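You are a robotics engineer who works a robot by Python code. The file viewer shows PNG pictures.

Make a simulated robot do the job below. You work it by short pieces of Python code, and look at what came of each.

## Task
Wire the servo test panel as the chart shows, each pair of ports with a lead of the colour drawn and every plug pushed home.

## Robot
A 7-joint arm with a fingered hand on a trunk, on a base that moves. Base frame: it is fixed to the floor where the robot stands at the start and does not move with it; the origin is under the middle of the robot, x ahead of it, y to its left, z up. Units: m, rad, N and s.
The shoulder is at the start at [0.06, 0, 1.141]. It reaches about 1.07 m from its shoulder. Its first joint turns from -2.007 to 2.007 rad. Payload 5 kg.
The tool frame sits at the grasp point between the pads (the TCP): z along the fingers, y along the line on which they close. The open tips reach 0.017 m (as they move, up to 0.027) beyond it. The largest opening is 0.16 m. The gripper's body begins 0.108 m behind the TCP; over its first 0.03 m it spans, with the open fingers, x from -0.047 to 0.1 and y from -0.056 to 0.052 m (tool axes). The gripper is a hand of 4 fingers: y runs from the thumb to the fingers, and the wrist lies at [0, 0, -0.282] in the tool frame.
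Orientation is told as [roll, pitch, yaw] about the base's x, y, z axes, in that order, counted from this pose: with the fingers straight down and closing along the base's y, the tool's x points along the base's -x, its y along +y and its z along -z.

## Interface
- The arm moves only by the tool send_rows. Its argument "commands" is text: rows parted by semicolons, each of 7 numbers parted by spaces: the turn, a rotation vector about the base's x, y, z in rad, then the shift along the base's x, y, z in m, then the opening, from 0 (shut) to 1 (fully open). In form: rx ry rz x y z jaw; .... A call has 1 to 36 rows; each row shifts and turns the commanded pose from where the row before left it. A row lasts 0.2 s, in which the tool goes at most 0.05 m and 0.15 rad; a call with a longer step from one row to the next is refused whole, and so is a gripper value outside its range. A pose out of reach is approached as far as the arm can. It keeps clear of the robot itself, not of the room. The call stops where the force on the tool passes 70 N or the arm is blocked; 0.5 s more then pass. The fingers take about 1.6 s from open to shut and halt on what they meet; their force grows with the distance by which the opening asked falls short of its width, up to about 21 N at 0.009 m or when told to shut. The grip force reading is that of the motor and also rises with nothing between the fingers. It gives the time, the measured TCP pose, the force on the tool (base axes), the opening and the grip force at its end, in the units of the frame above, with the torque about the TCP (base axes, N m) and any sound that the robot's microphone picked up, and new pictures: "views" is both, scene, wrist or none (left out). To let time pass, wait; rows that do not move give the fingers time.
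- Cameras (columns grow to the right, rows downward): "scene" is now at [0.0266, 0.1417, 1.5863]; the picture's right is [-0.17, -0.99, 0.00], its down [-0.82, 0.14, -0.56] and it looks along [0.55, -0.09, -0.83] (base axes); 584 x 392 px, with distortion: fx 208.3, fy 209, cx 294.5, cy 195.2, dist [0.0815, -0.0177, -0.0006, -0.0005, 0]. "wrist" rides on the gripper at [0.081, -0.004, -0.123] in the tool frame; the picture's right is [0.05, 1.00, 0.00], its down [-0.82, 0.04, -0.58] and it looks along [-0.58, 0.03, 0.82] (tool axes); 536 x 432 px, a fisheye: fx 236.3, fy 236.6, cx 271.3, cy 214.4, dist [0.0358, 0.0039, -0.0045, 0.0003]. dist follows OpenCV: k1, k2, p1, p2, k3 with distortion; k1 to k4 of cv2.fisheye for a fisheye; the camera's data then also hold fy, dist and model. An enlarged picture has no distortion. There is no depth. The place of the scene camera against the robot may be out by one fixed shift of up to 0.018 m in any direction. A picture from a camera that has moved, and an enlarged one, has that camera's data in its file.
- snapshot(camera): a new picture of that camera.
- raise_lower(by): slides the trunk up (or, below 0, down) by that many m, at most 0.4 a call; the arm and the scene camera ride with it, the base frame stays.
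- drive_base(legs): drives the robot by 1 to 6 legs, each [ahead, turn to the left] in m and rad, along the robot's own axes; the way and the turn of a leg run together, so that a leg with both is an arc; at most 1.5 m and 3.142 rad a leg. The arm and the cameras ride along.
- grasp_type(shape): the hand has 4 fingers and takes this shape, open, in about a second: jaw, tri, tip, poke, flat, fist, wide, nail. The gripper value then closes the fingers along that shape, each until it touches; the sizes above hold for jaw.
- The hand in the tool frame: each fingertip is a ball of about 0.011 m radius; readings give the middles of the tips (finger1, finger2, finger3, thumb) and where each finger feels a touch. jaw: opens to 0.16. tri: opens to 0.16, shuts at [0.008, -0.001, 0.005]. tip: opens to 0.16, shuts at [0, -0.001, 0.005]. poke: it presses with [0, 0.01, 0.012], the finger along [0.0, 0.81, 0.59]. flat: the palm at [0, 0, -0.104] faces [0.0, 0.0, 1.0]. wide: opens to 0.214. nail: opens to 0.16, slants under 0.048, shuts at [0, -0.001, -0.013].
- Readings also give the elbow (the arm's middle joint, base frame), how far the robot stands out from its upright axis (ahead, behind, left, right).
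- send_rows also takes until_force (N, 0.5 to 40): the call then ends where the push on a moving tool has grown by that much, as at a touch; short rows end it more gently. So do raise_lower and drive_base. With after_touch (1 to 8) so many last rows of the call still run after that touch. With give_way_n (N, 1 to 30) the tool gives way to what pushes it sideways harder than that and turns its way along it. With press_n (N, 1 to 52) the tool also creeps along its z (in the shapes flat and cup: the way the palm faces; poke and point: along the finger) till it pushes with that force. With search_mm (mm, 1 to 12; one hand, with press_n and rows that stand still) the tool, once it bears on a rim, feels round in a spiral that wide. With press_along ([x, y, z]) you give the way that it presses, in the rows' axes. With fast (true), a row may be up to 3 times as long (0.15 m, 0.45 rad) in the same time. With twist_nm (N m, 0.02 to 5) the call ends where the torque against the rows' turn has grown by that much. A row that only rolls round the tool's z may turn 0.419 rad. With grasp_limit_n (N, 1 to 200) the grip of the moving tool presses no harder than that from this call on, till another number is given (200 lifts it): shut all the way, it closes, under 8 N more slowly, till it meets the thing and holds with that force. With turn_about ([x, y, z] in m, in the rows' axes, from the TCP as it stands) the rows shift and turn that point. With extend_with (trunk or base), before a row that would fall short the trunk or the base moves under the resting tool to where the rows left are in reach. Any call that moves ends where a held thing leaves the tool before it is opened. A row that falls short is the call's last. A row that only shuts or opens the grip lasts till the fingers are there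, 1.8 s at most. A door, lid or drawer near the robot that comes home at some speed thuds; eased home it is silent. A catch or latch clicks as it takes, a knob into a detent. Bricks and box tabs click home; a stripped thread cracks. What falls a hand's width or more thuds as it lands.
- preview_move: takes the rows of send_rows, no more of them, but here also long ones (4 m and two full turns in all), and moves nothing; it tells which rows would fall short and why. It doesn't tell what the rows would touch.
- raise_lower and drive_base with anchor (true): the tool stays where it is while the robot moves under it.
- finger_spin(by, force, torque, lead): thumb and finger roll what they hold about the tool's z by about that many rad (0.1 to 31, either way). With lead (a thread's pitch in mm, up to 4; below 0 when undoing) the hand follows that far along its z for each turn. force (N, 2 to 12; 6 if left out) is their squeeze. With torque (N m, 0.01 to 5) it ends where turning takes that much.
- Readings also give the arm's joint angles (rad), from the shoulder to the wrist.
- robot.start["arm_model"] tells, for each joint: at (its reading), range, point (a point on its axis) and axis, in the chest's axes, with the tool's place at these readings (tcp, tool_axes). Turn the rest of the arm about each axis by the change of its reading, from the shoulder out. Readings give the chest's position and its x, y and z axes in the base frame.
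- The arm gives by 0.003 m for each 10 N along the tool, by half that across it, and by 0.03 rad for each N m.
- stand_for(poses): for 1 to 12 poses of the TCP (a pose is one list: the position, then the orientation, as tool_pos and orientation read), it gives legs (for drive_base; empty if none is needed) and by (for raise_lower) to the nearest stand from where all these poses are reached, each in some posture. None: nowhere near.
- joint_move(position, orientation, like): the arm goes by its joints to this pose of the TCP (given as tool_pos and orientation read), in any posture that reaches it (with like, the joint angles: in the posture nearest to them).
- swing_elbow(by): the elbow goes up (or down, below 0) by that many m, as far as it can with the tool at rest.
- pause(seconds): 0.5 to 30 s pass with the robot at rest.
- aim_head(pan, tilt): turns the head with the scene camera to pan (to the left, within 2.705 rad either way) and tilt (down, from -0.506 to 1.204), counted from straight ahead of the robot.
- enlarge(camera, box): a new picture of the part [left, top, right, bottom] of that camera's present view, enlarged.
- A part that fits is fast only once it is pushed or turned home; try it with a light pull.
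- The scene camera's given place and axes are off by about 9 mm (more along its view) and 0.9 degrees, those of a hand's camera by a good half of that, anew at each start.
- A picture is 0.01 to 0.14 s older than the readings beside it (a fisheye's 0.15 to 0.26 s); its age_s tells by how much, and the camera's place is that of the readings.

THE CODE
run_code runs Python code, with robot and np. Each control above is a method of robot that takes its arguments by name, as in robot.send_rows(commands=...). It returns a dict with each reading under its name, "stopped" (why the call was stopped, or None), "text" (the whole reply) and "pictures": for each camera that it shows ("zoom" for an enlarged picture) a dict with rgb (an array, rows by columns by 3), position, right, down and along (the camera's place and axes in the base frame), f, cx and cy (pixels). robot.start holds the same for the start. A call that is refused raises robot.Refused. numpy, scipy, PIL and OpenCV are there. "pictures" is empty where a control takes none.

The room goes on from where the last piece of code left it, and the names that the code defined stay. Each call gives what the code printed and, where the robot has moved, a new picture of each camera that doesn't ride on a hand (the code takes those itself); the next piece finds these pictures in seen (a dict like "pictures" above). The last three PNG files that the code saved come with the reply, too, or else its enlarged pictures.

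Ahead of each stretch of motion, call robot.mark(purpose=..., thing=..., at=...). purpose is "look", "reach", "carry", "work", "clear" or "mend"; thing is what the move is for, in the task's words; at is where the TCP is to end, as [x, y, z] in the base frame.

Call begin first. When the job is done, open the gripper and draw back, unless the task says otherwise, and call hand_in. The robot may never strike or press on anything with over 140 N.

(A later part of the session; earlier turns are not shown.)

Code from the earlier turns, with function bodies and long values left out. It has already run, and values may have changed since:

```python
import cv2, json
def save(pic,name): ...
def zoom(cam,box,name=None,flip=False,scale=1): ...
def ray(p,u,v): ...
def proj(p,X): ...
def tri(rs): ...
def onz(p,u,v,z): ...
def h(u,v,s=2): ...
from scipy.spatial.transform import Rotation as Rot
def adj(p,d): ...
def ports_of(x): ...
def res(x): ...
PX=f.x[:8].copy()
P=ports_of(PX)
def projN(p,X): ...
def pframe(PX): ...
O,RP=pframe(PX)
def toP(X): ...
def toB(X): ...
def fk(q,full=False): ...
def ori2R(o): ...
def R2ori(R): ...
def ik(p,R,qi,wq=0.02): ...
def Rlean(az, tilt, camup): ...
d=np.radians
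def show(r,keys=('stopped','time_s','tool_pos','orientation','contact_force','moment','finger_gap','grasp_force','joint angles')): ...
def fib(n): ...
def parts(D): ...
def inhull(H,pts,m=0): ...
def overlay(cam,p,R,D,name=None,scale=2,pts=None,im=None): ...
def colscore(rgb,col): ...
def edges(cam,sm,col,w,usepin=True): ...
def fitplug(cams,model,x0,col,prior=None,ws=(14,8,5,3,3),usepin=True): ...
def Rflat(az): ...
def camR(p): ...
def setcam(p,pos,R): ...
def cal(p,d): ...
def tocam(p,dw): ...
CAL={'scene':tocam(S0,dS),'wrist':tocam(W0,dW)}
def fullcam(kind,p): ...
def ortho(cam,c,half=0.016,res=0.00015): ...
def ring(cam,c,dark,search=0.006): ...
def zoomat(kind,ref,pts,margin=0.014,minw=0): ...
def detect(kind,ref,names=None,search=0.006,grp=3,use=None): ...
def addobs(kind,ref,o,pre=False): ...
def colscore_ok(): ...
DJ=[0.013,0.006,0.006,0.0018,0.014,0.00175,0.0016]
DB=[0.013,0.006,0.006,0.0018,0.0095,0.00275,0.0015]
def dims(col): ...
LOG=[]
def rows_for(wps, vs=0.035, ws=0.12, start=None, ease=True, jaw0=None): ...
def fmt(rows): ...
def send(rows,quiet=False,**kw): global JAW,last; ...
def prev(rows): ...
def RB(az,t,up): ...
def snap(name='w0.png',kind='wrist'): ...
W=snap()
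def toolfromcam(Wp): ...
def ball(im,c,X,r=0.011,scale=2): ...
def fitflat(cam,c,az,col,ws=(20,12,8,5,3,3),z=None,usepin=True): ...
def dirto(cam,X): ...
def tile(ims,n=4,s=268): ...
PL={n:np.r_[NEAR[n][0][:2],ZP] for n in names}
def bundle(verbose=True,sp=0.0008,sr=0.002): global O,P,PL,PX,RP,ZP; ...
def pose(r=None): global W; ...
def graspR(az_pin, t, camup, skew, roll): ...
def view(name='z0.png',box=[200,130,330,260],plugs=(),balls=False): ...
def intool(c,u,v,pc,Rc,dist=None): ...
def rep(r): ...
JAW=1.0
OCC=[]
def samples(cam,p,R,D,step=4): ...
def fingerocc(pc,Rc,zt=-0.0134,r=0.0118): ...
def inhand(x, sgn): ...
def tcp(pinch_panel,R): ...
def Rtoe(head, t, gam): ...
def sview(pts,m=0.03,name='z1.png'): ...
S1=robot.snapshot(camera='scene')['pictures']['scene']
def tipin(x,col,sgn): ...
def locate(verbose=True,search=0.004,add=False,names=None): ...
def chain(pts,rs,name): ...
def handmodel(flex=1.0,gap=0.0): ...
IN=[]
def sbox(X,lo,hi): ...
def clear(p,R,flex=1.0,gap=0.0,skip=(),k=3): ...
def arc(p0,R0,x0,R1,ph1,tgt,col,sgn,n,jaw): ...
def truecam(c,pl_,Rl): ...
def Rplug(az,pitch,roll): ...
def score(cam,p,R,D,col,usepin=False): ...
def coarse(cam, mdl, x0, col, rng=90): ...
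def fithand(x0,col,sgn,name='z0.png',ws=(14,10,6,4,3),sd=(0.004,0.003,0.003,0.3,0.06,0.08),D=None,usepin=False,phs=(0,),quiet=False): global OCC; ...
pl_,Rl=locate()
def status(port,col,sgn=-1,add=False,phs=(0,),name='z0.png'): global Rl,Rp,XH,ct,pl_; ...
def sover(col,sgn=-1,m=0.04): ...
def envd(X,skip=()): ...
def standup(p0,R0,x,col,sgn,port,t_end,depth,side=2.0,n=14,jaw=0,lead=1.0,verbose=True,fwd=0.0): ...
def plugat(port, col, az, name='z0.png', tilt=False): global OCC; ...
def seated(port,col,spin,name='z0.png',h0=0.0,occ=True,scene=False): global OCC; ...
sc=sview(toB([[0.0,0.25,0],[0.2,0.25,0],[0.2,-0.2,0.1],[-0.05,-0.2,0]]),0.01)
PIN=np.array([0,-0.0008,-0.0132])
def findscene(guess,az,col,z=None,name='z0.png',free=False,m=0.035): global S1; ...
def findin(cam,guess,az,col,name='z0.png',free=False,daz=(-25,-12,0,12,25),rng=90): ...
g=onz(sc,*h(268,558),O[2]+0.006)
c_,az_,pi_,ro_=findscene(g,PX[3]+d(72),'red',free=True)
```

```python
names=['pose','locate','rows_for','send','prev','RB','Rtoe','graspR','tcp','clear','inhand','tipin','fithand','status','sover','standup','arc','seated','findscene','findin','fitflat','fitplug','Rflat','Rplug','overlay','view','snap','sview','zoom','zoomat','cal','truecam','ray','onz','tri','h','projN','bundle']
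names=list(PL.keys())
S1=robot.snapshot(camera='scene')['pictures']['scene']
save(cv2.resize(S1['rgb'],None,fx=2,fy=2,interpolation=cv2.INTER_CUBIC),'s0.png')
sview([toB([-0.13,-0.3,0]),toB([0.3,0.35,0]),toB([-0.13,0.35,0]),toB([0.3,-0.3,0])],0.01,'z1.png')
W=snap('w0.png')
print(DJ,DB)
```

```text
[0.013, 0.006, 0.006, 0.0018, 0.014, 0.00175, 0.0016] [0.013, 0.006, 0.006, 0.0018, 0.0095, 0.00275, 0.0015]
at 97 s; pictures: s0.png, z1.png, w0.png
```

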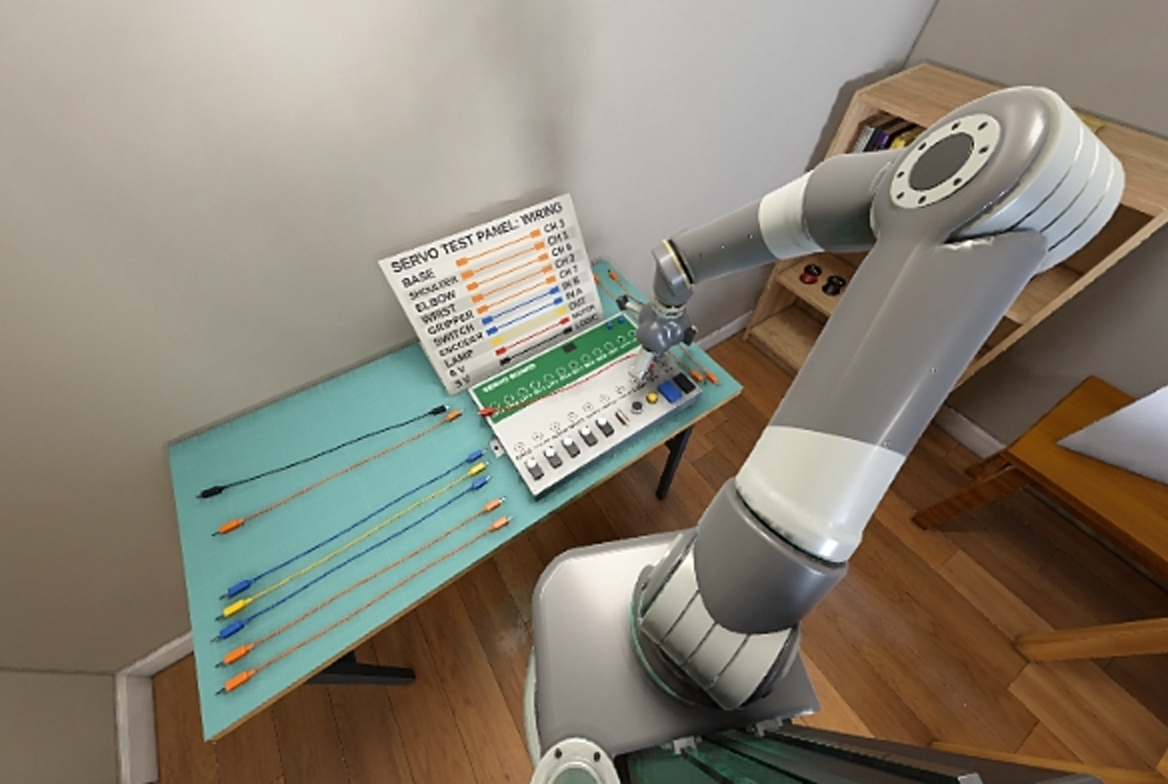

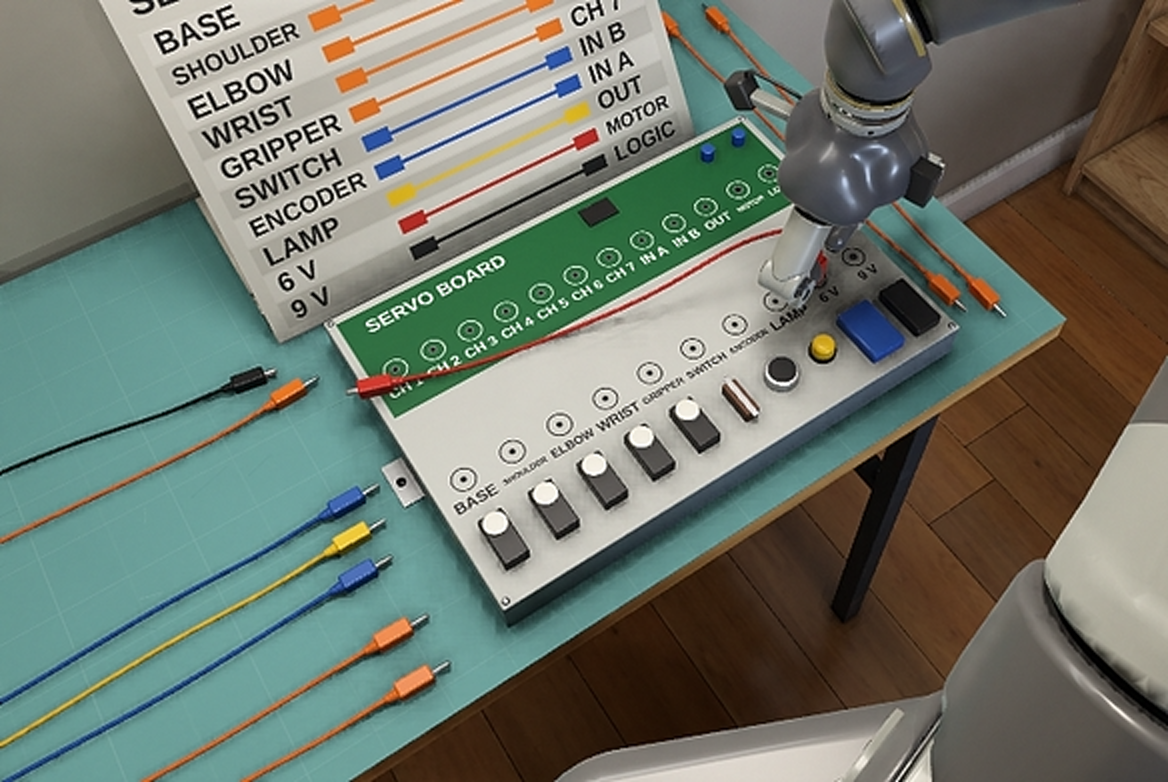

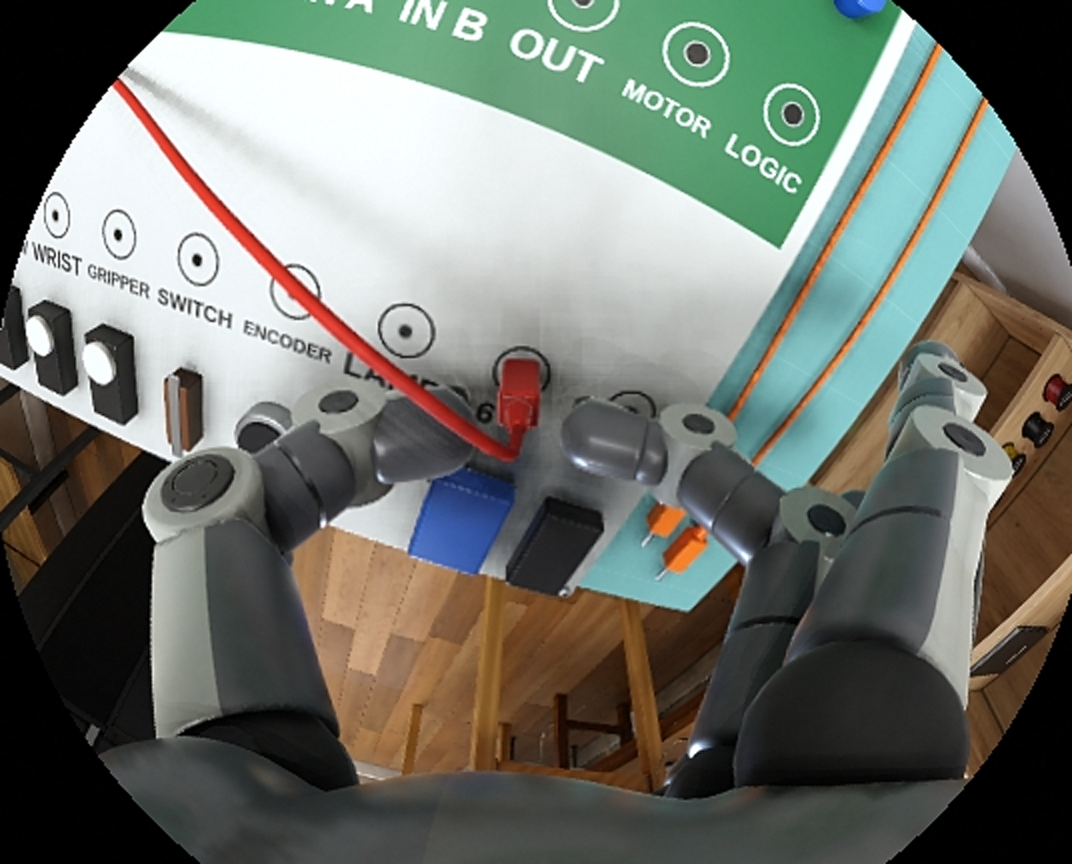

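```python
print(len(LOG)); print(LOG[-1]['text'])
for i,r in enumerate(LOG):
    try:
        p,R=pose(r); ft=r['fingertips']
        if isinstance(ft,dict): T=np.array([ft[k] for k in ft])
        else: T=np.array(ft)
        T=(T-p)@R*1000
        tl=[l for l in r['text'].split('\n') if 'touch' in l or 'heard' in l]
        print(i,r['time_s'],r['shape'],'w %.1f'%(toP(p)[2]*1000),'gap',r['finger_gap'],'grip',r['grasp_force'],'Fz %.1f'%r['contact_force'][2],T.round(0).astype(int).tolist(),' '.join(tl)[:70])
    except Exception as e: print(i,'err',e, r.get('fingertips')); break
```

```text
41
time_s: 97.2
tool_pos: [0.6589, -0.3112, 0.8765]
orientation: [0.001, 0.053, -2.527]
contact_force: [-1.2, -0.5, 0.6]
moment: [-0.03, -0.01, 0.02]
finger_gap: 0.0226
grasp_force: 0.1
shape: nail
fingertips: [[0.0299, 0.1238, -0.0151], [0.0003, 0.0213, -0.012], [-0.0302, 0.1253, -0.0153], [-0.0002, -0.0242, -0.0143]]
joint angles: [0.88, 0.716, 0.815, 1.981, -0.942, 0.846, 0.935]
elbow: [0.3498, -0.3609, 1.4176]
joints allow a turn about the tool's z of: [4.363, -4.014]
trunk travel left (down, up): [-0.753, 0.237]
robot x, y, heading: [0.1254, -0.1274, -0.156]
stands out: [0.679, 0.302, 0.345, 0.345]
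chest position: [0.1288, -0.1264, 1.144]
chest axes: [[0.9873, -0.159, -0.0001], [0.159, 0.9873, 0.0], [0.0001, -0.0001, 1.0]]
head pan, tilt: [-0.169, 0.983]
0 10.7 tip w 49.4 gap 0.0203 grip 0.1 Fz 0.5 [[686, -687, 619], [603, -735, 678], [693, -747, 613], [579, -740, 704]] 
1 12.0 tip w -0.6 gap 0.0204 grip 0.1 Fz 0.6 [[677, -752, 479], [594, -805, 527], [685, -810, 465], [565, -818, 558]] 
2 13.7 tip w -14.0 gap 0.0204 grip 0.0 Fz 0.0 [[679, -747, 457], [597, -802, 505], [688, -805, 442], [568, -814, 535]] 
3 14.9 tip w -15.9 gap 0.0205 grip 0.0 Fz 1.0 [[679, -747, 455], [597, -801, 503], [688, -805, 441], [568, -814, 533]] touch: [-, -, -, [0.0068, -0.0261, 0.0187]]
4 16.4 tip w -17.1 gap 0.0061 grip 21.5 Fz 8.8 [[677, -728, 476], [600, -784, 530], [685, -787, 462], [582, -791, 548]] touch: [[0.0376, 0.1147, -0.0017], [0.0039, 0.0043, 0.0084], -, [0.002
5 17.7 tip w -2.1 gap 0.0043 grip 20.8 Fz -0.4 [[663, -727, 494], [605, -780, 548], [675, -784, 479], [596, -784, 560]] 
6 19.9 tip w 19.5 gap 0.0482 grip 0.0 Fz 0.0 [[382, -647, 846], [309, -713, 834], [406, -702, 842], [247, -744, 845]] 
7 24.2 nail w 19.4 gap 0.0223 grip 0.0 Fz 0.2 [[382, -647, 846], [302, -719, 854], [407, -702, 842], [262, -738, 862]] 
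8 25.9 nail w -20.6 gap 0.0229 grip 0.1 Fz -0.2 [[195, -626, 824], [107, -689, 819], [214, -684, 821], [64, -704, 820]] 
9 27.9 nail w -38.1 gap 0.0227 grip 0.1 Fz 2.0 [[184, -627, 808], [97, -690, 801], [203, -685, 804], [54, -705, 803]] touch: [-, -, -, [0.0007, -0.0243, -0.0019]]
10 30.1 nail w -37.5 gap 0.0082 grip 5.0 Fz 4.3 [[174, -647, 783], [92, -708, 789], [192, -703, 780], [62, -718, 790]] touch: [[0.0296, 0.1095, 0.0064], [0.0001, 0.0054, -0.0119], [-0.0303,
11 31.8 nail w 5.8 gap 0.0086 grip 2.7 Fz -1.1 [[172, -615, 843], [87, -676, 846], [190, -672, 840], [57, -687, 847]] touch: [-, [0.0002, 0.0048, -0.0123], -, [0.0003, -0.0064, -0.0127]]
12 36.0 nail w 197.5 gap 0.0074 grip 5.8 Fz -0.2 [[94, -632, 1144], [23, -684, 1126], [110, -690, 1147], [-4, -693, 1114]] touch: [-, [0.0003, 0.0047, -0.0117], -, [-0.0008, -0.0069, -0.014]]
13 39.2 nail w 24.3 gap 0.0074 grip 0.1 Fz 0.3 [[-194, -657, 912], [-248, -709, 865], [-176, -714, 917], [-269, -717, 843]] touch: [-, [0.0002, 0.0039, -0.0124], -, [0.0001, -0.0077, -0.0132]]
14 42.1 nail w 16.8 gap 0.0065 grip 0.2 Fz -0.9 [[-491, -951, 417], [-565, -934, 370], [-505, -999, 384], [-588, -917, 356]] touch: [-, [0.0, 0.0043, -0.0114], -, [-0.0001, -0.0081, -0.0125]]
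15 43.7 nail w 15.6 gap 0.0075 grip 0.1 Fz 1.1 [[-493, -948, 414], [-567, -931, 369], [-507, -996, 381], [-590, -914, 356]] touch: [-, [0.0007, 0.0056, -0.012], -, [0.0001, -0.007, -0.0132]]
16 45.4 nail w 13.0 gap 0.007 grip 0.0 Fz -0.1 [[-490, -947, 416], [-564, -930, 371], [-504, -995, 384], [-587, -914, 357]] touch: [-, [0.0002, 0.0038, -0.0124], -, [0.0001, -0.0081, -0.0122]]
17 47.2 nail w 15.1 gap 0.007 grip 0.1 Fz -0.3 [[-454, -913, 522], [-533, -896, 487], [-474, -962, 494], [-557, -878, 475]] touch: [-, [0.0002, 0.0043, -0.0121], -, [0.0006, -0.0069, -0.0135]]
18 50.0 nail w 5.7 gap 0.007 grip 0.0 Fz -1.0 [[635, -686, 812], [564, -738, 825], [651, -743, 808], [534, -746, 826]] touch: [-, [-0.0004, 0.0046, -0.0119], -, [0.0005, -0.0067, -0.0137]]
19 52.6 nail w -9.3 gap 0.0065 grip 0.1 Fz 1.8 [[635, -687, 798], [562, -739, 810], [651, -745, 794], [535, -747, 813]] touch: [-, [0.0003, 0.0042, -0.0119], -, [0.0003, -0.007, -0.013]]
20 55.0 nail w -22.3 gap 0.0067 grip 0.2 Fz 0.9 [[640, -679, 785], [568, -732, 797], [657, -737, 782], [539, -740, 800]] touch: [-, [-0.0001, 0.005, -0.0133], -, [0.0136, -0.0416, -0.0219]]
21 57.9 nail w 25.6 gap 0.0075 grip 0.1 Fz 0.1 [[138, -689, 943], [49, -736, 887], [152, -747, 938], [21, -743, 875]] 
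22 59.9 nail w 22.9 gap 0.0203 grip 0.0 Fz 0.0 [[491, -654, 969], [402, -707, 946], [505, -712, 969], [358, -717, 942]] 
23 62.4 nail w -27.2 gap 0.0203 grip 0.1 Fz 0.2 [[581, -767, 765], [488, -815, 748], [592, -825, 756], [443, -823, 748]] 
24 64.1 nail w -27.7 gap 0.0085 grip 7.7 Fz 0.0 [[561, -769, 750], [475, -817, 747], [573, -827, 741], [446, -823, 748]] touch: [-, [0.0001, 0.006, -0.0115], -, [-0.0015, -0.006, -0.0139]]
25 66.2 nail w 32.7 gap 0.0086 grip 8.1 Fz -0.1 [[555, -769, 802], [478, -816, 805], [569, -826, 793], [449, -822, 807]] touch: [-, [-0.0001, 0.0055, -0.0116], -, [0.0003, -0.0063, -0.0159]]
26 68.5 nail w 16.5 gap 0.0087 grip 7.6 Fz -0.7 [[154, -738, 855], [77, -780, 834], [166, -798, 848], [48, -784, 826]] touch: [-, [-0.0001, 0.0061, -0.0116], -, [0.0006, -0.0057, -0.015]]
27 70.3 nail w 13.6 gap 0.0084 grip 4.3 Fz 1.7 [[160, -737, 860], [78, -778, 832], [169, -796, 851], [48, -781, 824]] touch: [-, [0.0005, 0.0054, -0.0119], -, [0.0001, -0.0061, -0.0134]]
28 72.2 nail w 14.6 gap 0.0084 grip 4.2 Fz 0.1 [[-179, -908, 682], [-271, -899, 660], [-200, -961, 662], [-300, -886, 656]] touch: [-, [-0.0003, 0.0058, -0.0122], -, [-0.0004, -0.0054, -0.0135]]
29 76.3 nail w 9.5 gap 0.0088 grip 3.0 Fz 1.2 [[-170, -907, 679], [-263, -898, 657], [-191, -960, 658], [-291, -885, 653]] touch: [-, [0.0, 0.0055, -0.0118], -, [0.0003, -0.0058, -0.015]]
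30 79.7 nail w 9.6 gap 0.0086 grip 4.6 Fz 1.0 [[75, -792, 829], [-20, -778, 841], [47, -846, 827], [-47, -763, 845]] touch: [-, [-0.0004, 0.0048, -0.0122], -, [0.0002, -0.0077, -0.0144]]
31 81.9 nail w 9.9 gap 0.006 grip 21.3 Fz 1.1 [[-325, -695, 848], [-397, -645, 861], [-374, -728, 845], [-414, -621, 862]] touch: [-, [-0.0004, 0.0052, -0.0102], -, [0.0003, -0.0069, -0.0095]]
32 83.3 nail w 6.5 gap 0.0065 grip 20.5 Fz 5.4 [[-324, -693, 845], [-396, -644, 858], [-373, -727, 842], [-413, -620, 858]] touch: [-, [-0.0001, 0.0055, -0.0102], -, [0.0001, -0.0072, -0.0103]]
33 84.7 nail w 3.2 gap 0.0066 grip 21.2 Fz 8.9 [[-324, -694, 841], [-396, -645, 854], [-373, -728, 838], [-413, -621, 855]] touch: [-, [-0.0004, 0.0047, -0.0089], -, [-0.0001, -0.0075, -0.0088]]
34 87.1 nail w 8.5 gap 0.0172 grip 0.0 Fz -0.4 [[-309, -718, 866], [-392, -649, 858], [-356, -753, 864], [-417, -616, 860]] 
35 89.2 nail w 11.8 gap 0.0056 grip 21.3 Fz -0.4 [[-324, -693, 850], [-396, -644, 863], [-371, -730, 847], [-412, -621, 864]] touch: [-, [0.0, 0.0044, -0.0111], -, [0.0001, -0.0067, -0.0139]]
36 91.9 nail w 5.6 gap 0.0072 grip 21.2 Fz 12.5 [[-326, -698, 839], [-397, -649, 852], [-374, -733, 835], [-415, -626, 854]] touch: [-, [0.0001, 0.005, -0.0102], -, [0.0001, -0.0062, -0.013]] hea
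37 92.8 nail w 4.6 gap 0.0085 grip 20.9 Fz 16.3 [[-327, -697, 839], [-398, -648, 852], [-375, -732, 835], [-415, -624, 854]] touch: [-, [0.0005, 0.0043, -0.0094], -, [0.0, -0.0072, -0.0134]]
38 94.1 nail w 5.4 gap 0.008 grip 21.2 Fz 4.5 [[-324, -697, 841], [-396, -649, 854], [-372, -732, 837], [-413, -625, 855]] touch: [-, [0.0002, 0.0039, -0.0112], -, [-0.0001, -0.0068, -0.0152]]
39 95.2 nail w 6.7 gap 0.0062 grip 21.0 Fz 0.3 [[-327, -694, 843], [-398, -644, 855], [-375, -729, 840], [-415, -622, 856]] touch: [-, [-0.0001, 0.0056, -0.0123], -, [-0.0008, -0.0075, -0.014]]
40 97.2 nail w 19.5 gap 0.0226 grip 0.1 Fz 0.6 [[-310, -719, 876], [-393, -652, 868], [-358, -755, 873], [-420, -615, 869]]
at 97 s; pictures: none, as the robot has not moved
```

```python
for i,r in enumerate(LOG):
    p,R=pose(r); T=np.array(r['fingertips'])*1000
    tl=[l for l in r['text'].split('\n') if 'touch' in l]
    tt=''
    if tl:
        import re
        s=tl[0].split(':',1)[1]; s=re.sub(r'\[[^\[\]]*\]','X',s); tt=s
    print(i,r['time_s'],r['shape'],'w %.1f'%(toP(p)[2]*1000),'lean %.0f'%np.degrees(np.arccos(-R[2,2])),'gap',r['finger_gap'],'grip',r['grasp_force'],'Fz %.1f'%r['contact_force'][2],T.round(0).astype(int).tolist(),tt)
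print([k for k in robot.start.keys()])
print(robot.start['text'][:3000])
```

```text
0 10.7 tip w 49.4 lean 45 gap 0.0203 grip 0.1 Fz 0.5 [[30, 123, -13], [0, 15, 4], [-30, 121, -13], [1, -21, 2]] 
1 12.0 tip w -0.6 lean 45 gap 0.0204 grip 0.1 Fz 0.6 [[30, 124, -15], [1, 21, 6], [-30, 124, -15], [0, -23, 4]] 
2 13.7 tip w -14.0 lean 45 gap 0.0204 grip 0.0 Fz 0.0 [[30, 124, -15], [1, 21, 6], [-30, 124, -15], [0, -23, 4]] 
3 14.9 tip w -15.9 lean 45 gap 0.0205 grip 0.0 Fz 1.0 [[30, 124, -15], [1, 21, 6], [-30, 124, -15], [0, -23, 4]]  [-, -, -, X]
4 16.4 tip w -17.1 lean 45 gap 0.0061 grip 21.5 Fz 8.8 [[30, 116, -9], [0, 11, 5], [-31, 115, -7], [0, -15, 4]]  [X, X, -, X]
5 17.7 tip w -2.1 lean 45 gap 0.0043 grip 20.8 Fz -0.4 [[31, 96, 4], [0, 6, 4], [-30, 99, 3], [0, -10, 2]] 
6 19.9 tip w 19.5 lean 8 gap 0.0482 grip 0.0 Fz 0.0 [[30, 126, -16], [1, 34, 6], [-30, 124, -14], [0, -37, 5]] 
7 24.2 nail w 19.4 lean 8 gap 0.0223 grip 0.0 Fz 0.2 [[30, 126, -16], [0, 22, -12], [-30, 125, -15], [-1, -23, -14]] 
8 25.9 nail w -20.6 lean 3 gap 0.0229 grip 0.1 Fz -0.2 [[30, 126, -16], [0, 22, -12], [-30, 125, -15], [-1, -23, -14]] 
9 27.9 nail w -38.1 lean 3 gap 0.0227 grip 0.1 Fz 2.0 [[30, 126, -16], [0, 22, -12], [-30, 125, -15], [-1, -23, -14]]  [-, -, -, X]
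10 30.1 nail w -37.5 lean 4 gap 0.0082 grip 5.0 Fz 4.3 [[30, 110, -3], [1, 13, -12], [-29, 109, -3], [0, -19, -14]]  [X, X, X, X]
11 31.8 nail w 5.8 lean 3 gap 0.0086 grip 2.7 Fz -1.1 [[30, 114, -6], [1, 14, -12], [-30, 112, -5], [0, -18, -14]]  [-, X, -, X]
12 36.0 nail w 197.5 lean 25 gap 0.0074 grip 5.8 Fz -0.2 [[30, 95, 4], [0, 13, -12], [-30, 96, 4], [0, -18, -14]]  [-, X, -, X]
13 39.2 nail w 24.3 lean 47 gap 0.0074 grip 0.1 Fz 0.3 [[30, 95, 4], [0, 13, -11], [-30, 96, 4], [0, -18, -14]]  [-, X, -, X]
14 42.1 nail w 16.8 lean 48 gap 0.0065 grip 0.2 Fz -0.9 [[30, 95, 4], [0, 13, -11], [-30, 96, 4], [0, -18, -14]]  [-, X, -, X]
15 43.7 nail w 15.6 lean 48 gap 0.0075 grip 0.1 Fz 1.1 [[30, 95, 4], [0, 14, -12], [-30, 96, 4], [1, -18, -15]]  [-, X, -, X]
16 45.4 nail w 13.0 lean 48 gap 0.007 grip 0.0 Fz -0.1 [[30, 95, 4], [0, 14, -12], [-30, 96, 4], [0, -18, -14]]  [-, X, -, X]
17 47.2 nail w 15.1 lean 40 gap 0.007 grip 0.1 Fz -0.3 [[30, 95, 4], [0, 14, -12], [-30, 96, 4], [0, -18, -14]]  [-, X, -, X]
18 50.0 nail w 5.7 lean 4 gap 0.007 grip 0.0 Fz -1.0 [[30, 95, 4], [0, 14, -12], [-30, 96, 4], [0, -18, -14]]  [-, X, -, X]
19 52.6 nail w -9.3 lean 4 gap 0.0065 grip 0.1 Fz 1.8 [[30, 95, 4], [0, 12, -11], [-30, 96, 4], [0, -17, -15]]  [-, X, -, X]
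20 55.0 nail w -22.3 lean 4 gap 0.0067 grip 0.2 Fz 0.9 [[30, 95, 4], [0, 12, -11], [-30, 96, 4], [0, -18, -15]]  [-, X, -, X]
21 57.9 nail w 25.6 lean 27 gap 0.0075 grip 0.1 Fz 0.1 [[30, 124, -15], [1, 14, -12], [-30, 124, -15], [0, -18, -14]] 
22 59.9 nail w 22.9 lean 11 gap 0.0203 grip 0.0 Fz 0.0 [[30, 124, -15], [0, 23, -10], [-30, 124, -15], [0, -22, -14]] 
23 62.4 nail w -27.2 lean 10 gap 0.0203 grip 0.1 Fz 0.2 [[30, 124, -15], [0, 23, -10], [-30, 124, -15], [0, -22, -14]] 
24 64.1 nail w -27.7 lean 10 gap 0.0085 grip 7.7 Fz 0.0 [[30, 107, -3], [0, 14, -11], [-30, 108, -2], [-1, -16, -15]]  [-, X, -, X]
25 66.2 nail w 32.7 lean 10 gap 0.0086 grip 8.1 Fz -0.1 [[30, 98, 3], [0, 14, -11], [-30, 100, 3], [-1, -16, -15]]  [-, X, -, X]
26 68.5 nail w 16.5 lean 24 gap 0.0087 grip 7.6 Fz -0.7 [[31, 98, 4], [0, 14, -11], [-30, 100, 3], [-1, -16, -15]]  [-, X, -, X]
27 70.3 nail w 13.6 lean 23 gap 0.0084 grip 4.3 Fz 1.7 [[30, 104, 0], [0, 14, -11], [-30, 103, 0], [0, -17, -14]]  [-, X, -, X]
28 72.2 nail w 14.6 lean 24 gap 0.0084 grip 4.2 Fz 0.1 [[30, 104, 0], [0, 14, -11], [-30, 103, 0], [0, -17, -14]]  [-, X, -, X]
29 76.3 nail w 9.5 lean 24 gap 0.0088 grip 3.0 Fz 1.2 [[30, 104, 0], [0, 14, -11], [-30, 103, 0], [0, -17, -14]]  [-, X, -, X]
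30 79.7 nail w 9.6 lean 3 gap 0.0086 grip 4.6 Fz 1.0 [[30, 105, -1], [0, 14, -11], [-30, 106, -1], [0, -17, -14]]  [-, X, -, X]
31 81.9 nail w 9.9 lean 3 gap 0.006 grip 21.3 Fz 1.1 [[30, 95, 4], [0, 13, -13], [-30, 94, 4], [0, -16, -14]]  [-, X, -, X]
32 83.3 nail w 6.5 lean 3 gap 0.0065 grip 20.5 Fz 5.4 [[30, 95, 4], [0, 13, -13], [-30, 94, 4], [0, -16, -14]]  [-, X, -, X]
33 84.7 nail w 3.2 lean 3 gap 0.0066 grip 21.2 Fz 8.9 [[30, 95, 4], [0, 13, -13], [-30, 94, 4], [0, -16, -14]]  [-, X, -, X]
34 87.1 nail w 8.5 lean 3 gap 0.0172 grip 0.0 Fz -0.4 [[29, 124, -15], [1, 18, -11], [-30, 124, -15], [0, -22, -14]] 
35 89.2 nail w 11.8 lean 3 gap 0.0056 grip 21.3 Fz -0.4 [[30, 94, 4], [0, 13, -12], [-30, 97, 4], [0, -16, -15]]  [-, X, -, X]
36 91.9 nail w 5.6 lean 3 gap 0.0072 grip 21.2 Fz 12.5 [[30, 94, 4], [0, 13, -13], [-30, 95, 5], [-1, -16, -16]]  [-, X, -, X]
37 92.8 nail w 4.6 lean 3 gap 0.0085 grip 20.9 Fz 16.3 [[30, 94, 4], [0, 13, -13], [-30, 95, 5], [0, -16, -16]]  [-, X, -, X]
38 94.1 nail w 5.4 lean 3 gap 0.008 grip 21.2 Fz 4.5 [[30, 94, 4], [0, 13, -13], [-30, 95, 5], [0, -16, -15]]  [-, X, -, X]
39 95.2 nail w 6.7 lean 3 gap 0.0062 grip 21.0 Fz 0.3 [[30, 94, 4], [0, 12, -12], [-30, 95, 5], [-1, -16, -14]]  [-, X, -, X]
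40 97.2 nail w 19.5 lean 3 gap 0.0226 grip 0.1 Fz 0.6 [[30, 124, -15], [0, 21, -12], [-30, 125, -15], [0, -24, -14]] 
['stopped', 'text', 'time_s', 'tool_pos', 'orientation', 'contact_force', 'moment', 'finger_gap', 'grasp_force', 'shape', 'fingertips', 'joint angles', 'elbow', 'trunk travel left (down, up)', 'robot x, y, heading', 'stands out', 'chest position', 'chest axes', 'head pan, tilt', 'pictures', 'arm_model']
time_s: 0.0
tool_pos: [0.4855, -0.1217, 1.1059]
orientation: [0.001, 0.0, 0.001]
contact_force: [0.6, 0.4, -0.1]
moment: [0.03, 0.02, 0.01]
finger_gap: 0.1603
grasp_force: 0.0
shape: jaw
fingertips: [[0.0295, 0.0903, 0.0072], [0.0003, 0.0907, 0.0072], [-0.0298, 0.0902, 0.0073], [-0.0005, -0.0924, 0.0039]]
joint angles: [0.581, 0.086, 0.323, 1.936, -0.403, 1.326, -2.189]
elbow: [0.1258, -0.0274, 1.5219]
trunk travel left (down, up): [-0.75, 0.24]
robot x, y, heading: [0.0001, -0.0005, 0.0]
stands out: [0.551, 0.302, 0.345, 0.345]
chest position: [0.0006, 0.0001, 1.1404]
chest axes: [[1.0, 0.0, 0.0], [0.0, 1.0, 0.0], [0.0, 0.0, 1.0]]
head pan, tilt: [-0.169, 0.983]
at 97 s; pictures: none, as the robot has not moved
```

```python
def Rh(head,t,gam,sgn):
    # heading of the pin (deg, panel); lean toward it by t; finger side raised by gam; sgn +1: pin toward +x of the tool
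    R=RB(head,t,1 if sgn<0 else 0); ax=np.cross(R[:,1],[0,0,1.]); ax/=np.linalg.norm(ax); return Rot.from_rotvec(ax*d(gam)).as_matrix()@R
def hd(az): return np.array([np.cos(d(az)),np.sin(d(az)),0])
c_,az_,_,_=findscene(c_,az_,'red'); cp=toP(c_); hp=np.degrees(az_-PX[3])
for head in (60,69,80,90):
    for gam in (2.5,5,8):
        R=Rh(head,0,gam,1); pp=cp-hd(hp)*0.0035; pp[2]=0.0125+(gam-2.5)*0.0003
        print('pick',head,gam,clear(tcp(pp,R),R,flex=0,gap=0.014,k=8)[::1][:8] if 0 else [c for c in clear(tcp(pp,R),R,flex=0,gap=0.014,k=12) if 'chart' in c[0]])
for u in (0.1,0.105,0.11):
    for gam in (3,6):
        R=Rh(90,0,gam,1)
        print('turn',u,gam,clear(tcp([u,0.2225,0.001],R),R,flex=1,k=5),clear(tcp([u,0.2225,0.001],R),R,flex=0.7,k=5)[2:])
```

```text
red at [104.  203.2   6. ] heading 71.4 pitch 0.0 roll -0.0 n 64 score 59
pick 60 2.5 [('outer+1/chart', np.float64(6.3)), ('outer-1/chart', np.float64(32.4))]
pick 60 5 [('outer+1/chart', np.float64(9.7)), ('outer-1/chart', np.float64(35.8))]
pick 60 8 [('outer+1/chart', np.float64(14.0)), ('outer-1/chart', np.float64(40.0))]
pick 69 2.5 [('outer+1/chart', np.float64(2.7)), ('outer-1/chart', np.float64(21.4))]
pick 69 5 [('outer+1/chart', np.float64(6.1)), ('outer-1/chart', np.float64(24.8))]
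pick 69 8 [('outer+1/chart', np.float64(10.4)), ('outer-1/chart', np.float64(29.1))]
pick 80 2.5 [('outer+1/chart', np.float64(1.9)), ('outer-1/chart', np.float64(11.0))]
pick 80 5 [('outer+1/chart', np.float64(5.4)), ('outer-1/chart', np.float64(14.4))]
pick 80 8 [('outer+1/chart', np.float64(9.7)), ('outer-1/chart', np.float64(18.8))]
pick 90 2.5 [('outer+1/chart', np.float64(4.8)), ('outer-1/chart', np.float64(4.8))]
pick 90 5 [('outer-1/chart', np.float64(8.3)), ('outer+1/chart', np.float64(8.3))]
pick 90 8 [('outer+1/chart', np.float64(12.6)), ('outer-1/chart', np.float64(12.6))]
turn 0.1 3 [('outer-1/panel', np.float64(-3.9)), ('finger/panel', np.float64(2.5)), ('thumb/panel', np.float64(2.5)), ('nail/panel', np.float64(6.0)), ('outer+1/table', np.float64(13.9))] [('outer-1/panel', np.float64(4.8)), ('nail/panel', np.float64(6.0)), ('outer-1/chart', np.float64(11.9))]
turn 0.1 6 [('outer-1/panel', np.float64(-2.0)), ('thumb/panel', np.float64(2.3)), ('finger/panel', np.float64(2.6)), ('nail/panel', np.float64(6.0)), ('outer-1/chart', np.float64(18.1))] [('nail/panel', np.float64(6.0)), ('outer-1/panel', np.float64(6.7)), ('outer-1/chart', np.float64(14.5))]
turn 0.105 3 [('outer-1/panel', np.float64(0.9)), ('finger/panel', np.float64(2.5)), ('thumb/panel', np.float64(2.5)), ('nail/panel', np.float64(6.0)), ('outer-1/chart', np.float64(11.7))] [('nail/panel', np.float64(6.0)), ('outer-1/chart', np.float64(7.5)), ('outer+1/chart', np.float64(8.3))]
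turn 0.105 6 [('thumb/panel', np.float64(2.3)), ('finger/panel', np.float64(2.6)), ('outer-1/panel', np.float64(2.6)), ('nail/panel', np.float64(6.0)), ('outer-1/chart', np.float64(13.7))] [('nail/panel', np.float64(6.0)), ('outer-1/chart', np.float64(10.1)), ('outer+1/chart', np.float64(10.8))]
turn 0.11 3 [('finger/panel', np.float64(2.5)), ('thumb/panel', np.float64(2.5)), ('outer-1/panel', np.float64(5.8)), ('nail/panel', np.float64(6.0)), ('outer-1/chart', np.float64(7.3))] [('outer-1/chart', np.float64(3.2)), ('outer+1/chart', np.float64(4.2)), ('nail/panel', np.float64(6.0))]
turn 0.11 6 [('thumb/panel', np.float64(2.3)), ('finger/panel', np.float64(2.6)), ('nail/panel', np.float64(6.0)), ('outer-1/panel', np.float64(7.0)), ('outer-1/chart', np.float64(9.4))] [('outer-1/chart', np.float64(5.8)), ('nail/panel', np.float64(6.0)), ('outer+1/chart', np.float64(6.6))]
at 97 s; pictures: z0.png
```

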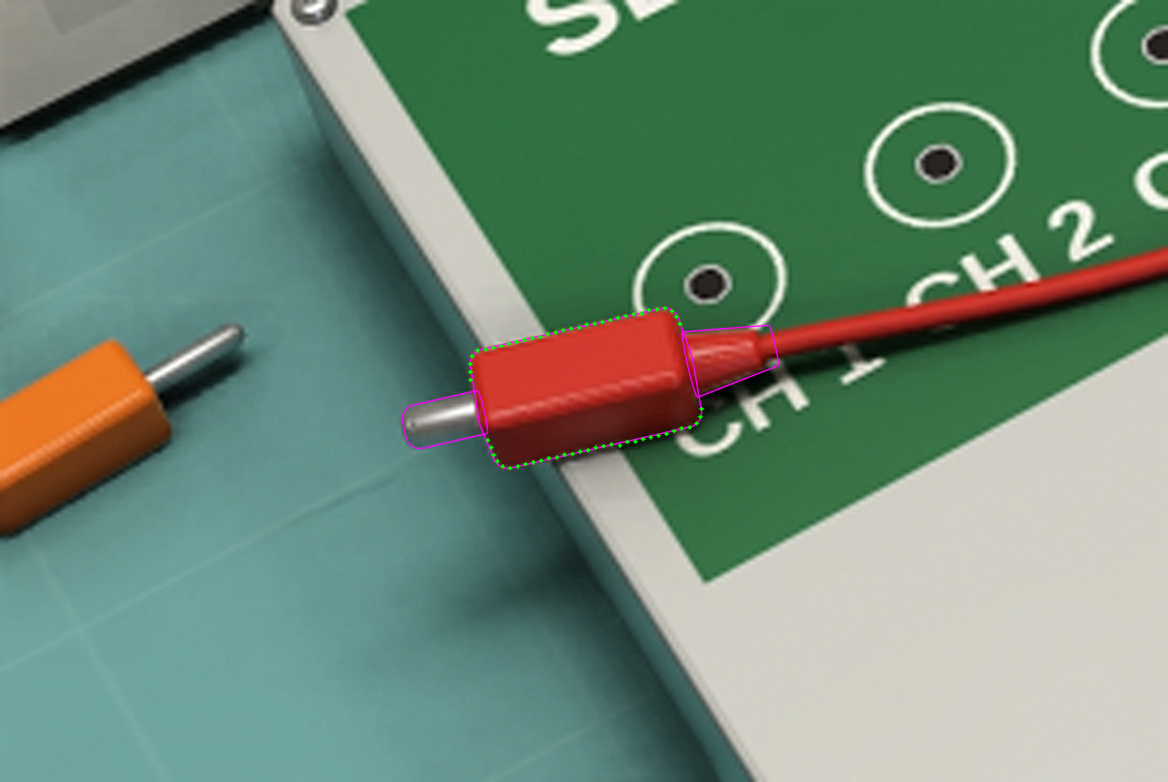

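```python
def rest(rows,n=1): return np.r_[rows,np.tile(np.r_[np.zeros(6),rows[-1][6]],(n,1))]
def chk(rows,flex=0.0,gap=0.014,skip=(),start=None):
    p,R=start or pose(); w=[]
    for r in rows:
        R=Rot.from_rotvec(r[:3]).as_matrix()@R; p=p+r[3:6]; w.append(clear(p,R,flex,gap,skip,k=1)[0])
    print('n',len(rows),'clear',[(a,float(b)) for a,b in sorted(set(w),key=lambda t:t[1])[:3]],'end',(a:=w[-1])[0],float(a[1]))
p0,R0=pose(); Rk=Rh(70,0,4,1); pk=cp-hd(hp)*0.0035; pk[2]=0.0125+0.014
wps=[(p0+RP@np.array([-0.012,-0.005,0.012]),None,None),(p0+RP@np.array([-0.03,-0.012,0.04]),None,None),(toB([-0.025,-0.11,0.105]),None,None),(toB([0.03,0.10,0.10]),Rk,None),(tcp(pk+[-0.008,-0.005,0.03],Rk),Rk,None),(tcp(pk,Rk),Rk,None)]
rows=rest(rows_for(wps),1); chk(rows,skip=('6V',)); prev(rows)
robot.mark(purpose='reach',thing='second plug of the red lead',at=list(tcp(pk,Rk)))
send(rows)
def lookat(guess,az,col,name='z0.png',free=False):
    global pl_,Rl
    pl_,Rl=locate(); cam=truecam(cal(zoomat('wrist',W,[guess],0.03),CAL['wrist']),pl_,Rl); return findin(cam,guess,az,col,name,free)
c_,az_,_,_=lookat(c_,az_,'red'); snap()
```

```text
n 19 clear [('outer+1/chart', 11.2), ('outer+1/chart', 19.4), ('nail/parts', 21.6)] end outer+1/chart 11.2
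every row is in reach
fingertips at the last pose, as now bent (base frame): [[0.794, 0.066, 0.895], [0.689, 0.045, 0.885], [0.79, 0.006, 0.895], [0.645, 0.048, 0.883]]
stop:  | t 101.2 TCP [0.1035 0.1993 0.0137] F [-0.8  0.6  0.1] M [0.   0.   0.02] gap 0.0226 grip 0.1 q [ 0.17  0.78  0.89  1.97 -1.18  0.92  0.96]
rings 20 shift [-0.3  0.3  0.7] rot [-0.9  2.9 -0. ] rms 0.21
red at [104.7 203.    6. ] heading 71.5 pitch -0.0 roll 0.0 n 133 score 116
at 101 s; pictures: scene, z0.png, w0.png
```

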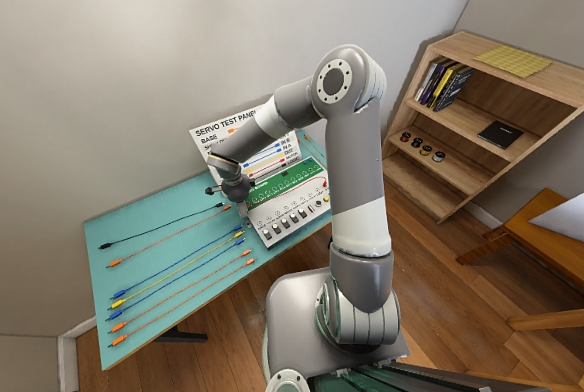

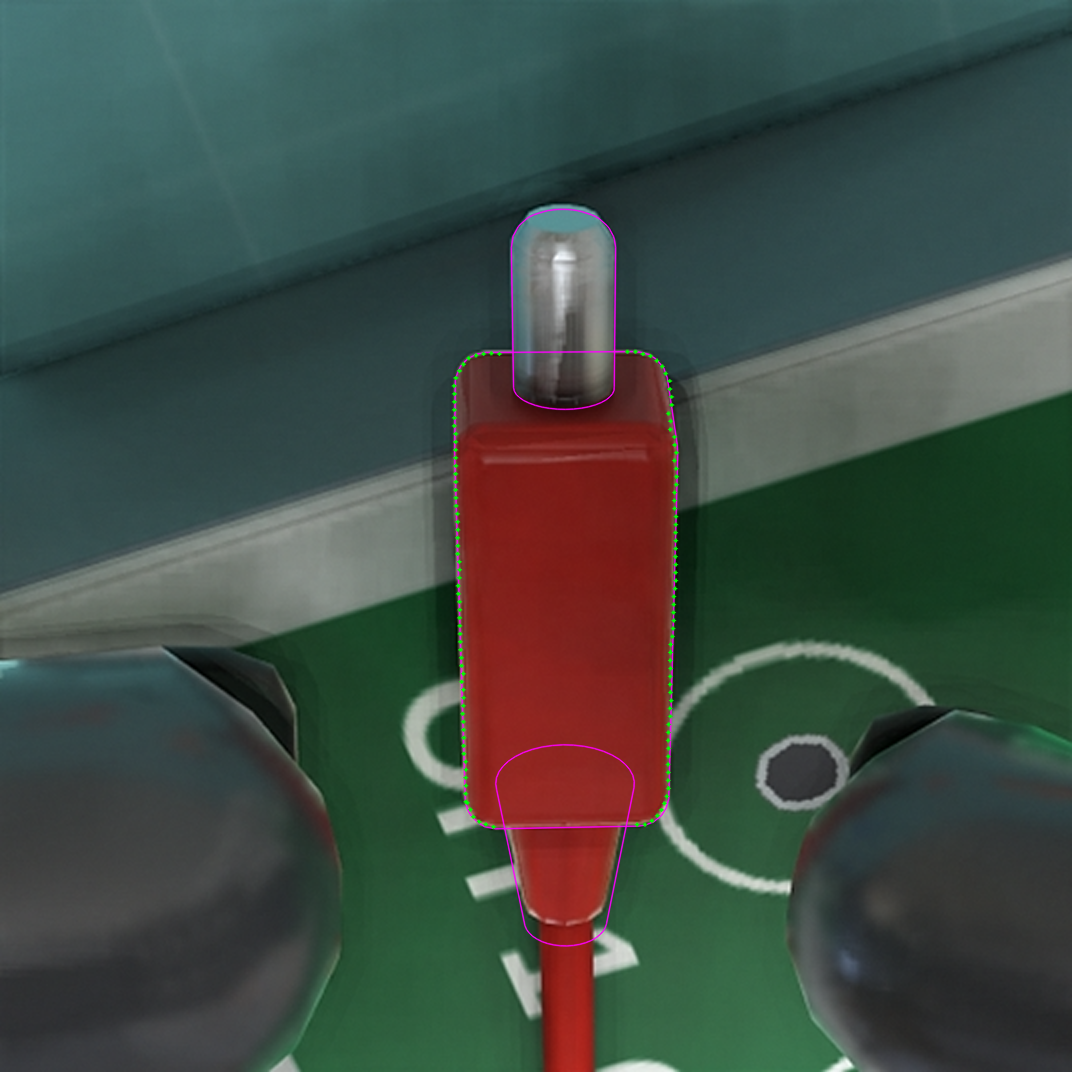

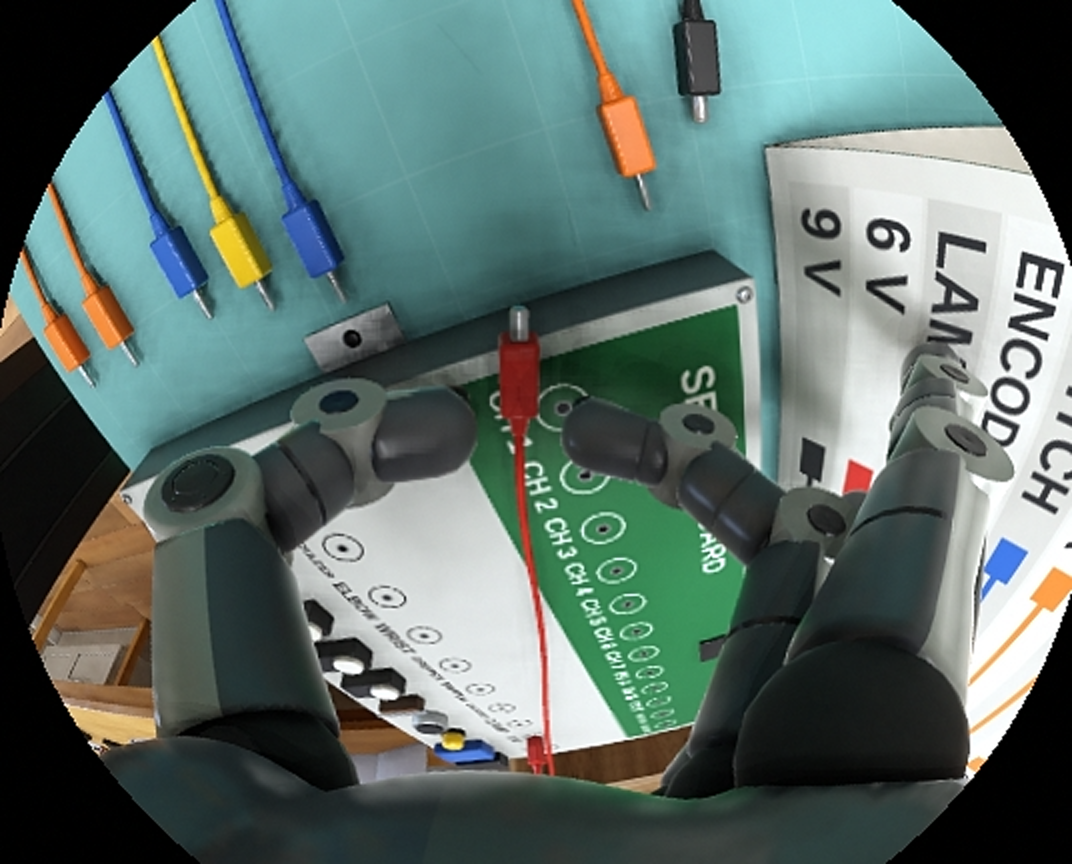

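```python
cam=truecam(cal(zoomat('wrist',W,[c_],0.03),CAL['wrist']),pl_,Rl)
for q in[(700,389),(440,461),(1060,256),(20,580)]: print((toP(onz(cam,*h(*q),O[2]))*1000).round(1))
def pinch(c,az,Rk,behind=0.0035,thing='plug',lim=5,dz=0.0):
    # from the hover (true pose pl_,Rl) down onto the surface round the plug, and shut
    cp=toP(c); pk=cp-hd(np.degrees(az-PX[3]))*behind; pk[2]=cp[2]+0.0065+dz
    pc,Rc=pose(); off=pc-pl_; Rk_=Rc@Rl.T@Rk; t=tcp(pk,Rk)+off
    rows=rows_for([(t+[0,0,0.004],Rk_,None)],vs=0.005,ease=False,start=(pc,Rc)); rows=np.r_[rows,[[0,0,0,0,0,-0.002,JAW]]*3]
    robot.mark(purpose='reach',thing=thing,at=list(t))
    send(rows,until_force=3)
    send([[0,0,0,0,0,0,0]],grasp_limit_n=lim,press_n=3)
Rk=Rh(71.5,0,3.5,1)
pinch(c_,az_,Rk,thing='second plug of the red lead')
XH=fithand([0.0035,0,0.0065,0,0,0],'red',1)
```

```text
[116.1 209.7   0. ]
[100.5 210.3   0. ]
[137.7 210.9   0. ]
[ 74.5 211.    0. ]
stop: stopped in row 4: the force on the tool changed by as much as was aske | t 102.6 TCP [0.1055 0.1987 0.0035] F [-0.2  0.1  0.1] M [-0.01 -0.03 -0.02] gap 0.0226 grip 0.0 q [ 0.17  0.81  0.89  1.97 -1.22  0.92  0.95]
stop:  | t 104.5 TCP [0.1057 0.1989 0.004 ] F [ 0.3 -0.5  4.4] M [-0.02  0.01  0.  ] gap 0.0069 grip 4.5 q [ 0.18  0.81  0.9   1.96 -1.21  0.92  0.94]
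   touch: [-, [0.0006, 0.004, -0.0074], -, [0.001, -0.0077, -0.0067]]
in hand: behind 3.4 side -0.1 off 10.9 mm; pivot 1.4 yaw 1.3 roll 3.5 deg; n=96 score=85
at 104 s; pictures: scene, z0.png
```

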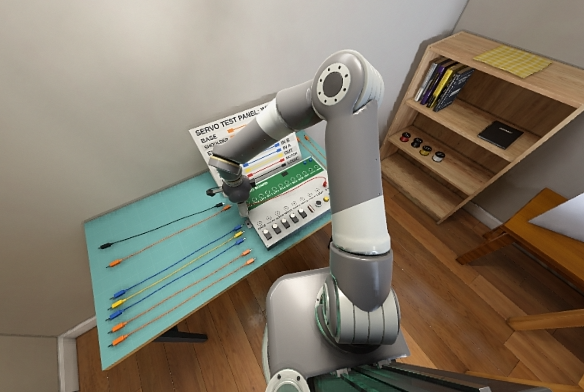

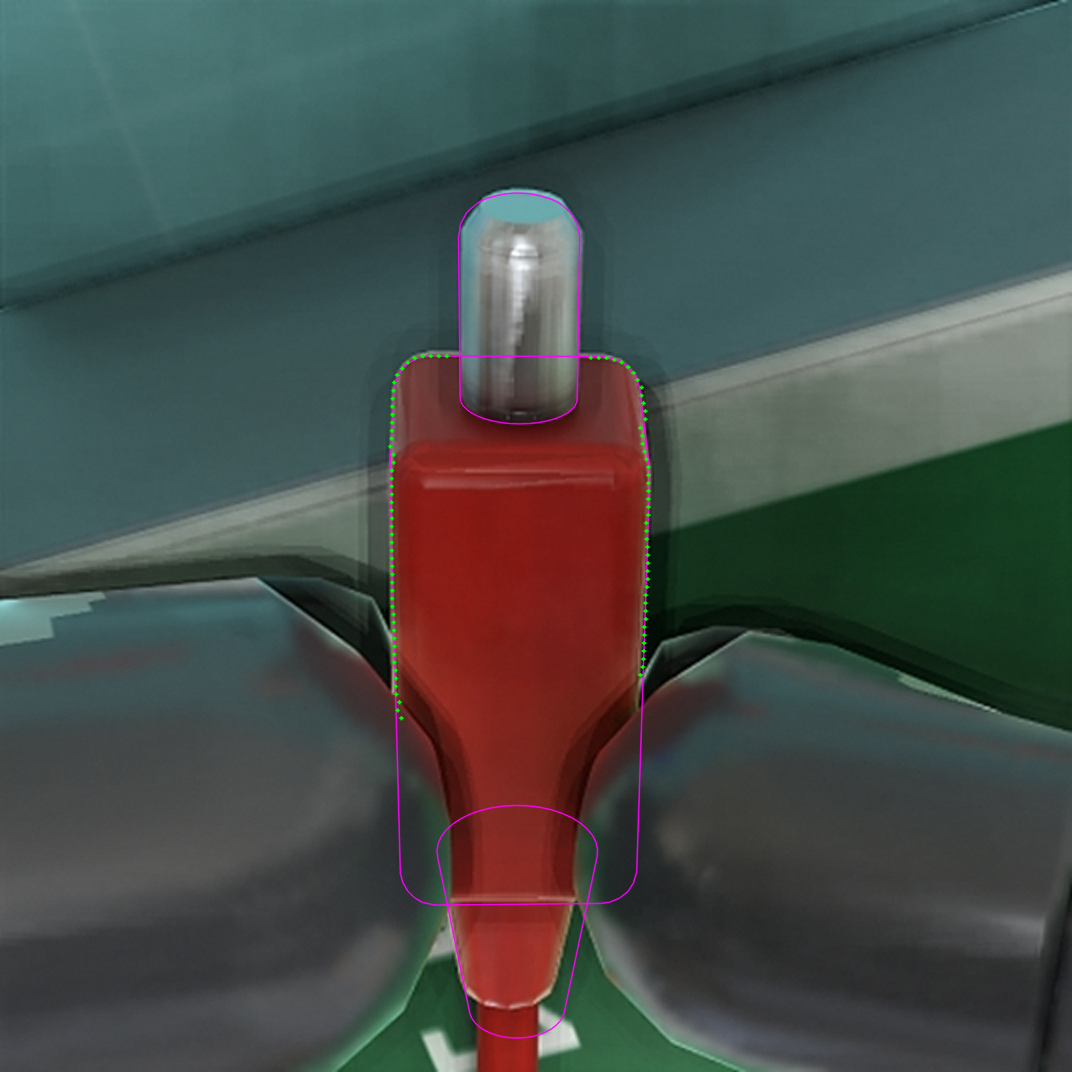

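```python
print(LOG[-2]['text']); print(LOG[-1]['fingertips'])
pl_,Rl=locate(); print(toP(pl_+Rl@PIN), clear(pl_,Rl,flex=0,gap=0.014,k=6))
snap(); S1=robot.snapshot(camera='scene')['pictures']['scene']; sview([toB([0.1,0.2,0]),toB([0.24,0.15,0.02])],0.06)
z=zoom('wrist',[380,130,536,290],'z2.png')
```

```text
time_s: 102.6
tool_pos: [0.6705, 0.047, 0.8605]
orientation: [0.068, -0.001, -1.63]
contact_force: [-0.2, 0.1, 0.1]
moment: [0.0, -0.03, -0.02]
finger_gap: 0.0226
grasp_force: 0.0
shape: nail
fingertips: [[0.0299, 0.126, -0.0143], [0.0003, 0.0213, -0.012], [-0.0302, 0.1253, -0.0153], [-0.0002, -0.0242, -0.0143]]
joint angles: [0.171, 0.808, 0.892, 1.967, -1.215, 0.918, 0.953]
elbow: [0.4793, -0.2055, 1.3914]
joints allow a turn about the tool's z of: [4.189, -3.84]
trunk travel left (down, up): [-0.753, 0.237]
robot x, y, heading: [0.1254, -0.1274, -0.156]
stands out: [0.649, 0.302, 0.364, 0.345]
chest position: [0.1286, -0.128, 1.1434]
chest axes: [[0.9873, -0.159, -0.0001], [0.159, 0.9873, -0.0001], [0.0001, 0.0001, 1.0]]
head pan, tilt: [-0.169, 0.983]
stopped in row 4: the force on the tool changed by as much as was asked; the commanded pose now lies on the row's line, as far along as the tool got
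[[0.0293, 0.1063, -0.0007], [-0.0002, 0.012, -0.0128], [-0.0299, 0.1122, -0.0056], [0.0005, -0.0165, -0.0139]]
rings 19 shift [-0.4 -0.6 -1.3] rot [ 0.5 -1.  -0.3] rms 0.22
[0.10438969 0.19971912 0.01696728] [('nail/panel', np.float64(3.5)), ('outer+1/chart', np.float64(4.5)), ('thumb/panel', np.float64(5.0)), ('finger/panel', np.float64(6.1)), ('outer-1/chart', np.float64(21.1)), ('outer-1/panel', np.float64(26.6))]
at 104 s; pictures: w0.png, z1.png, z2.png
```

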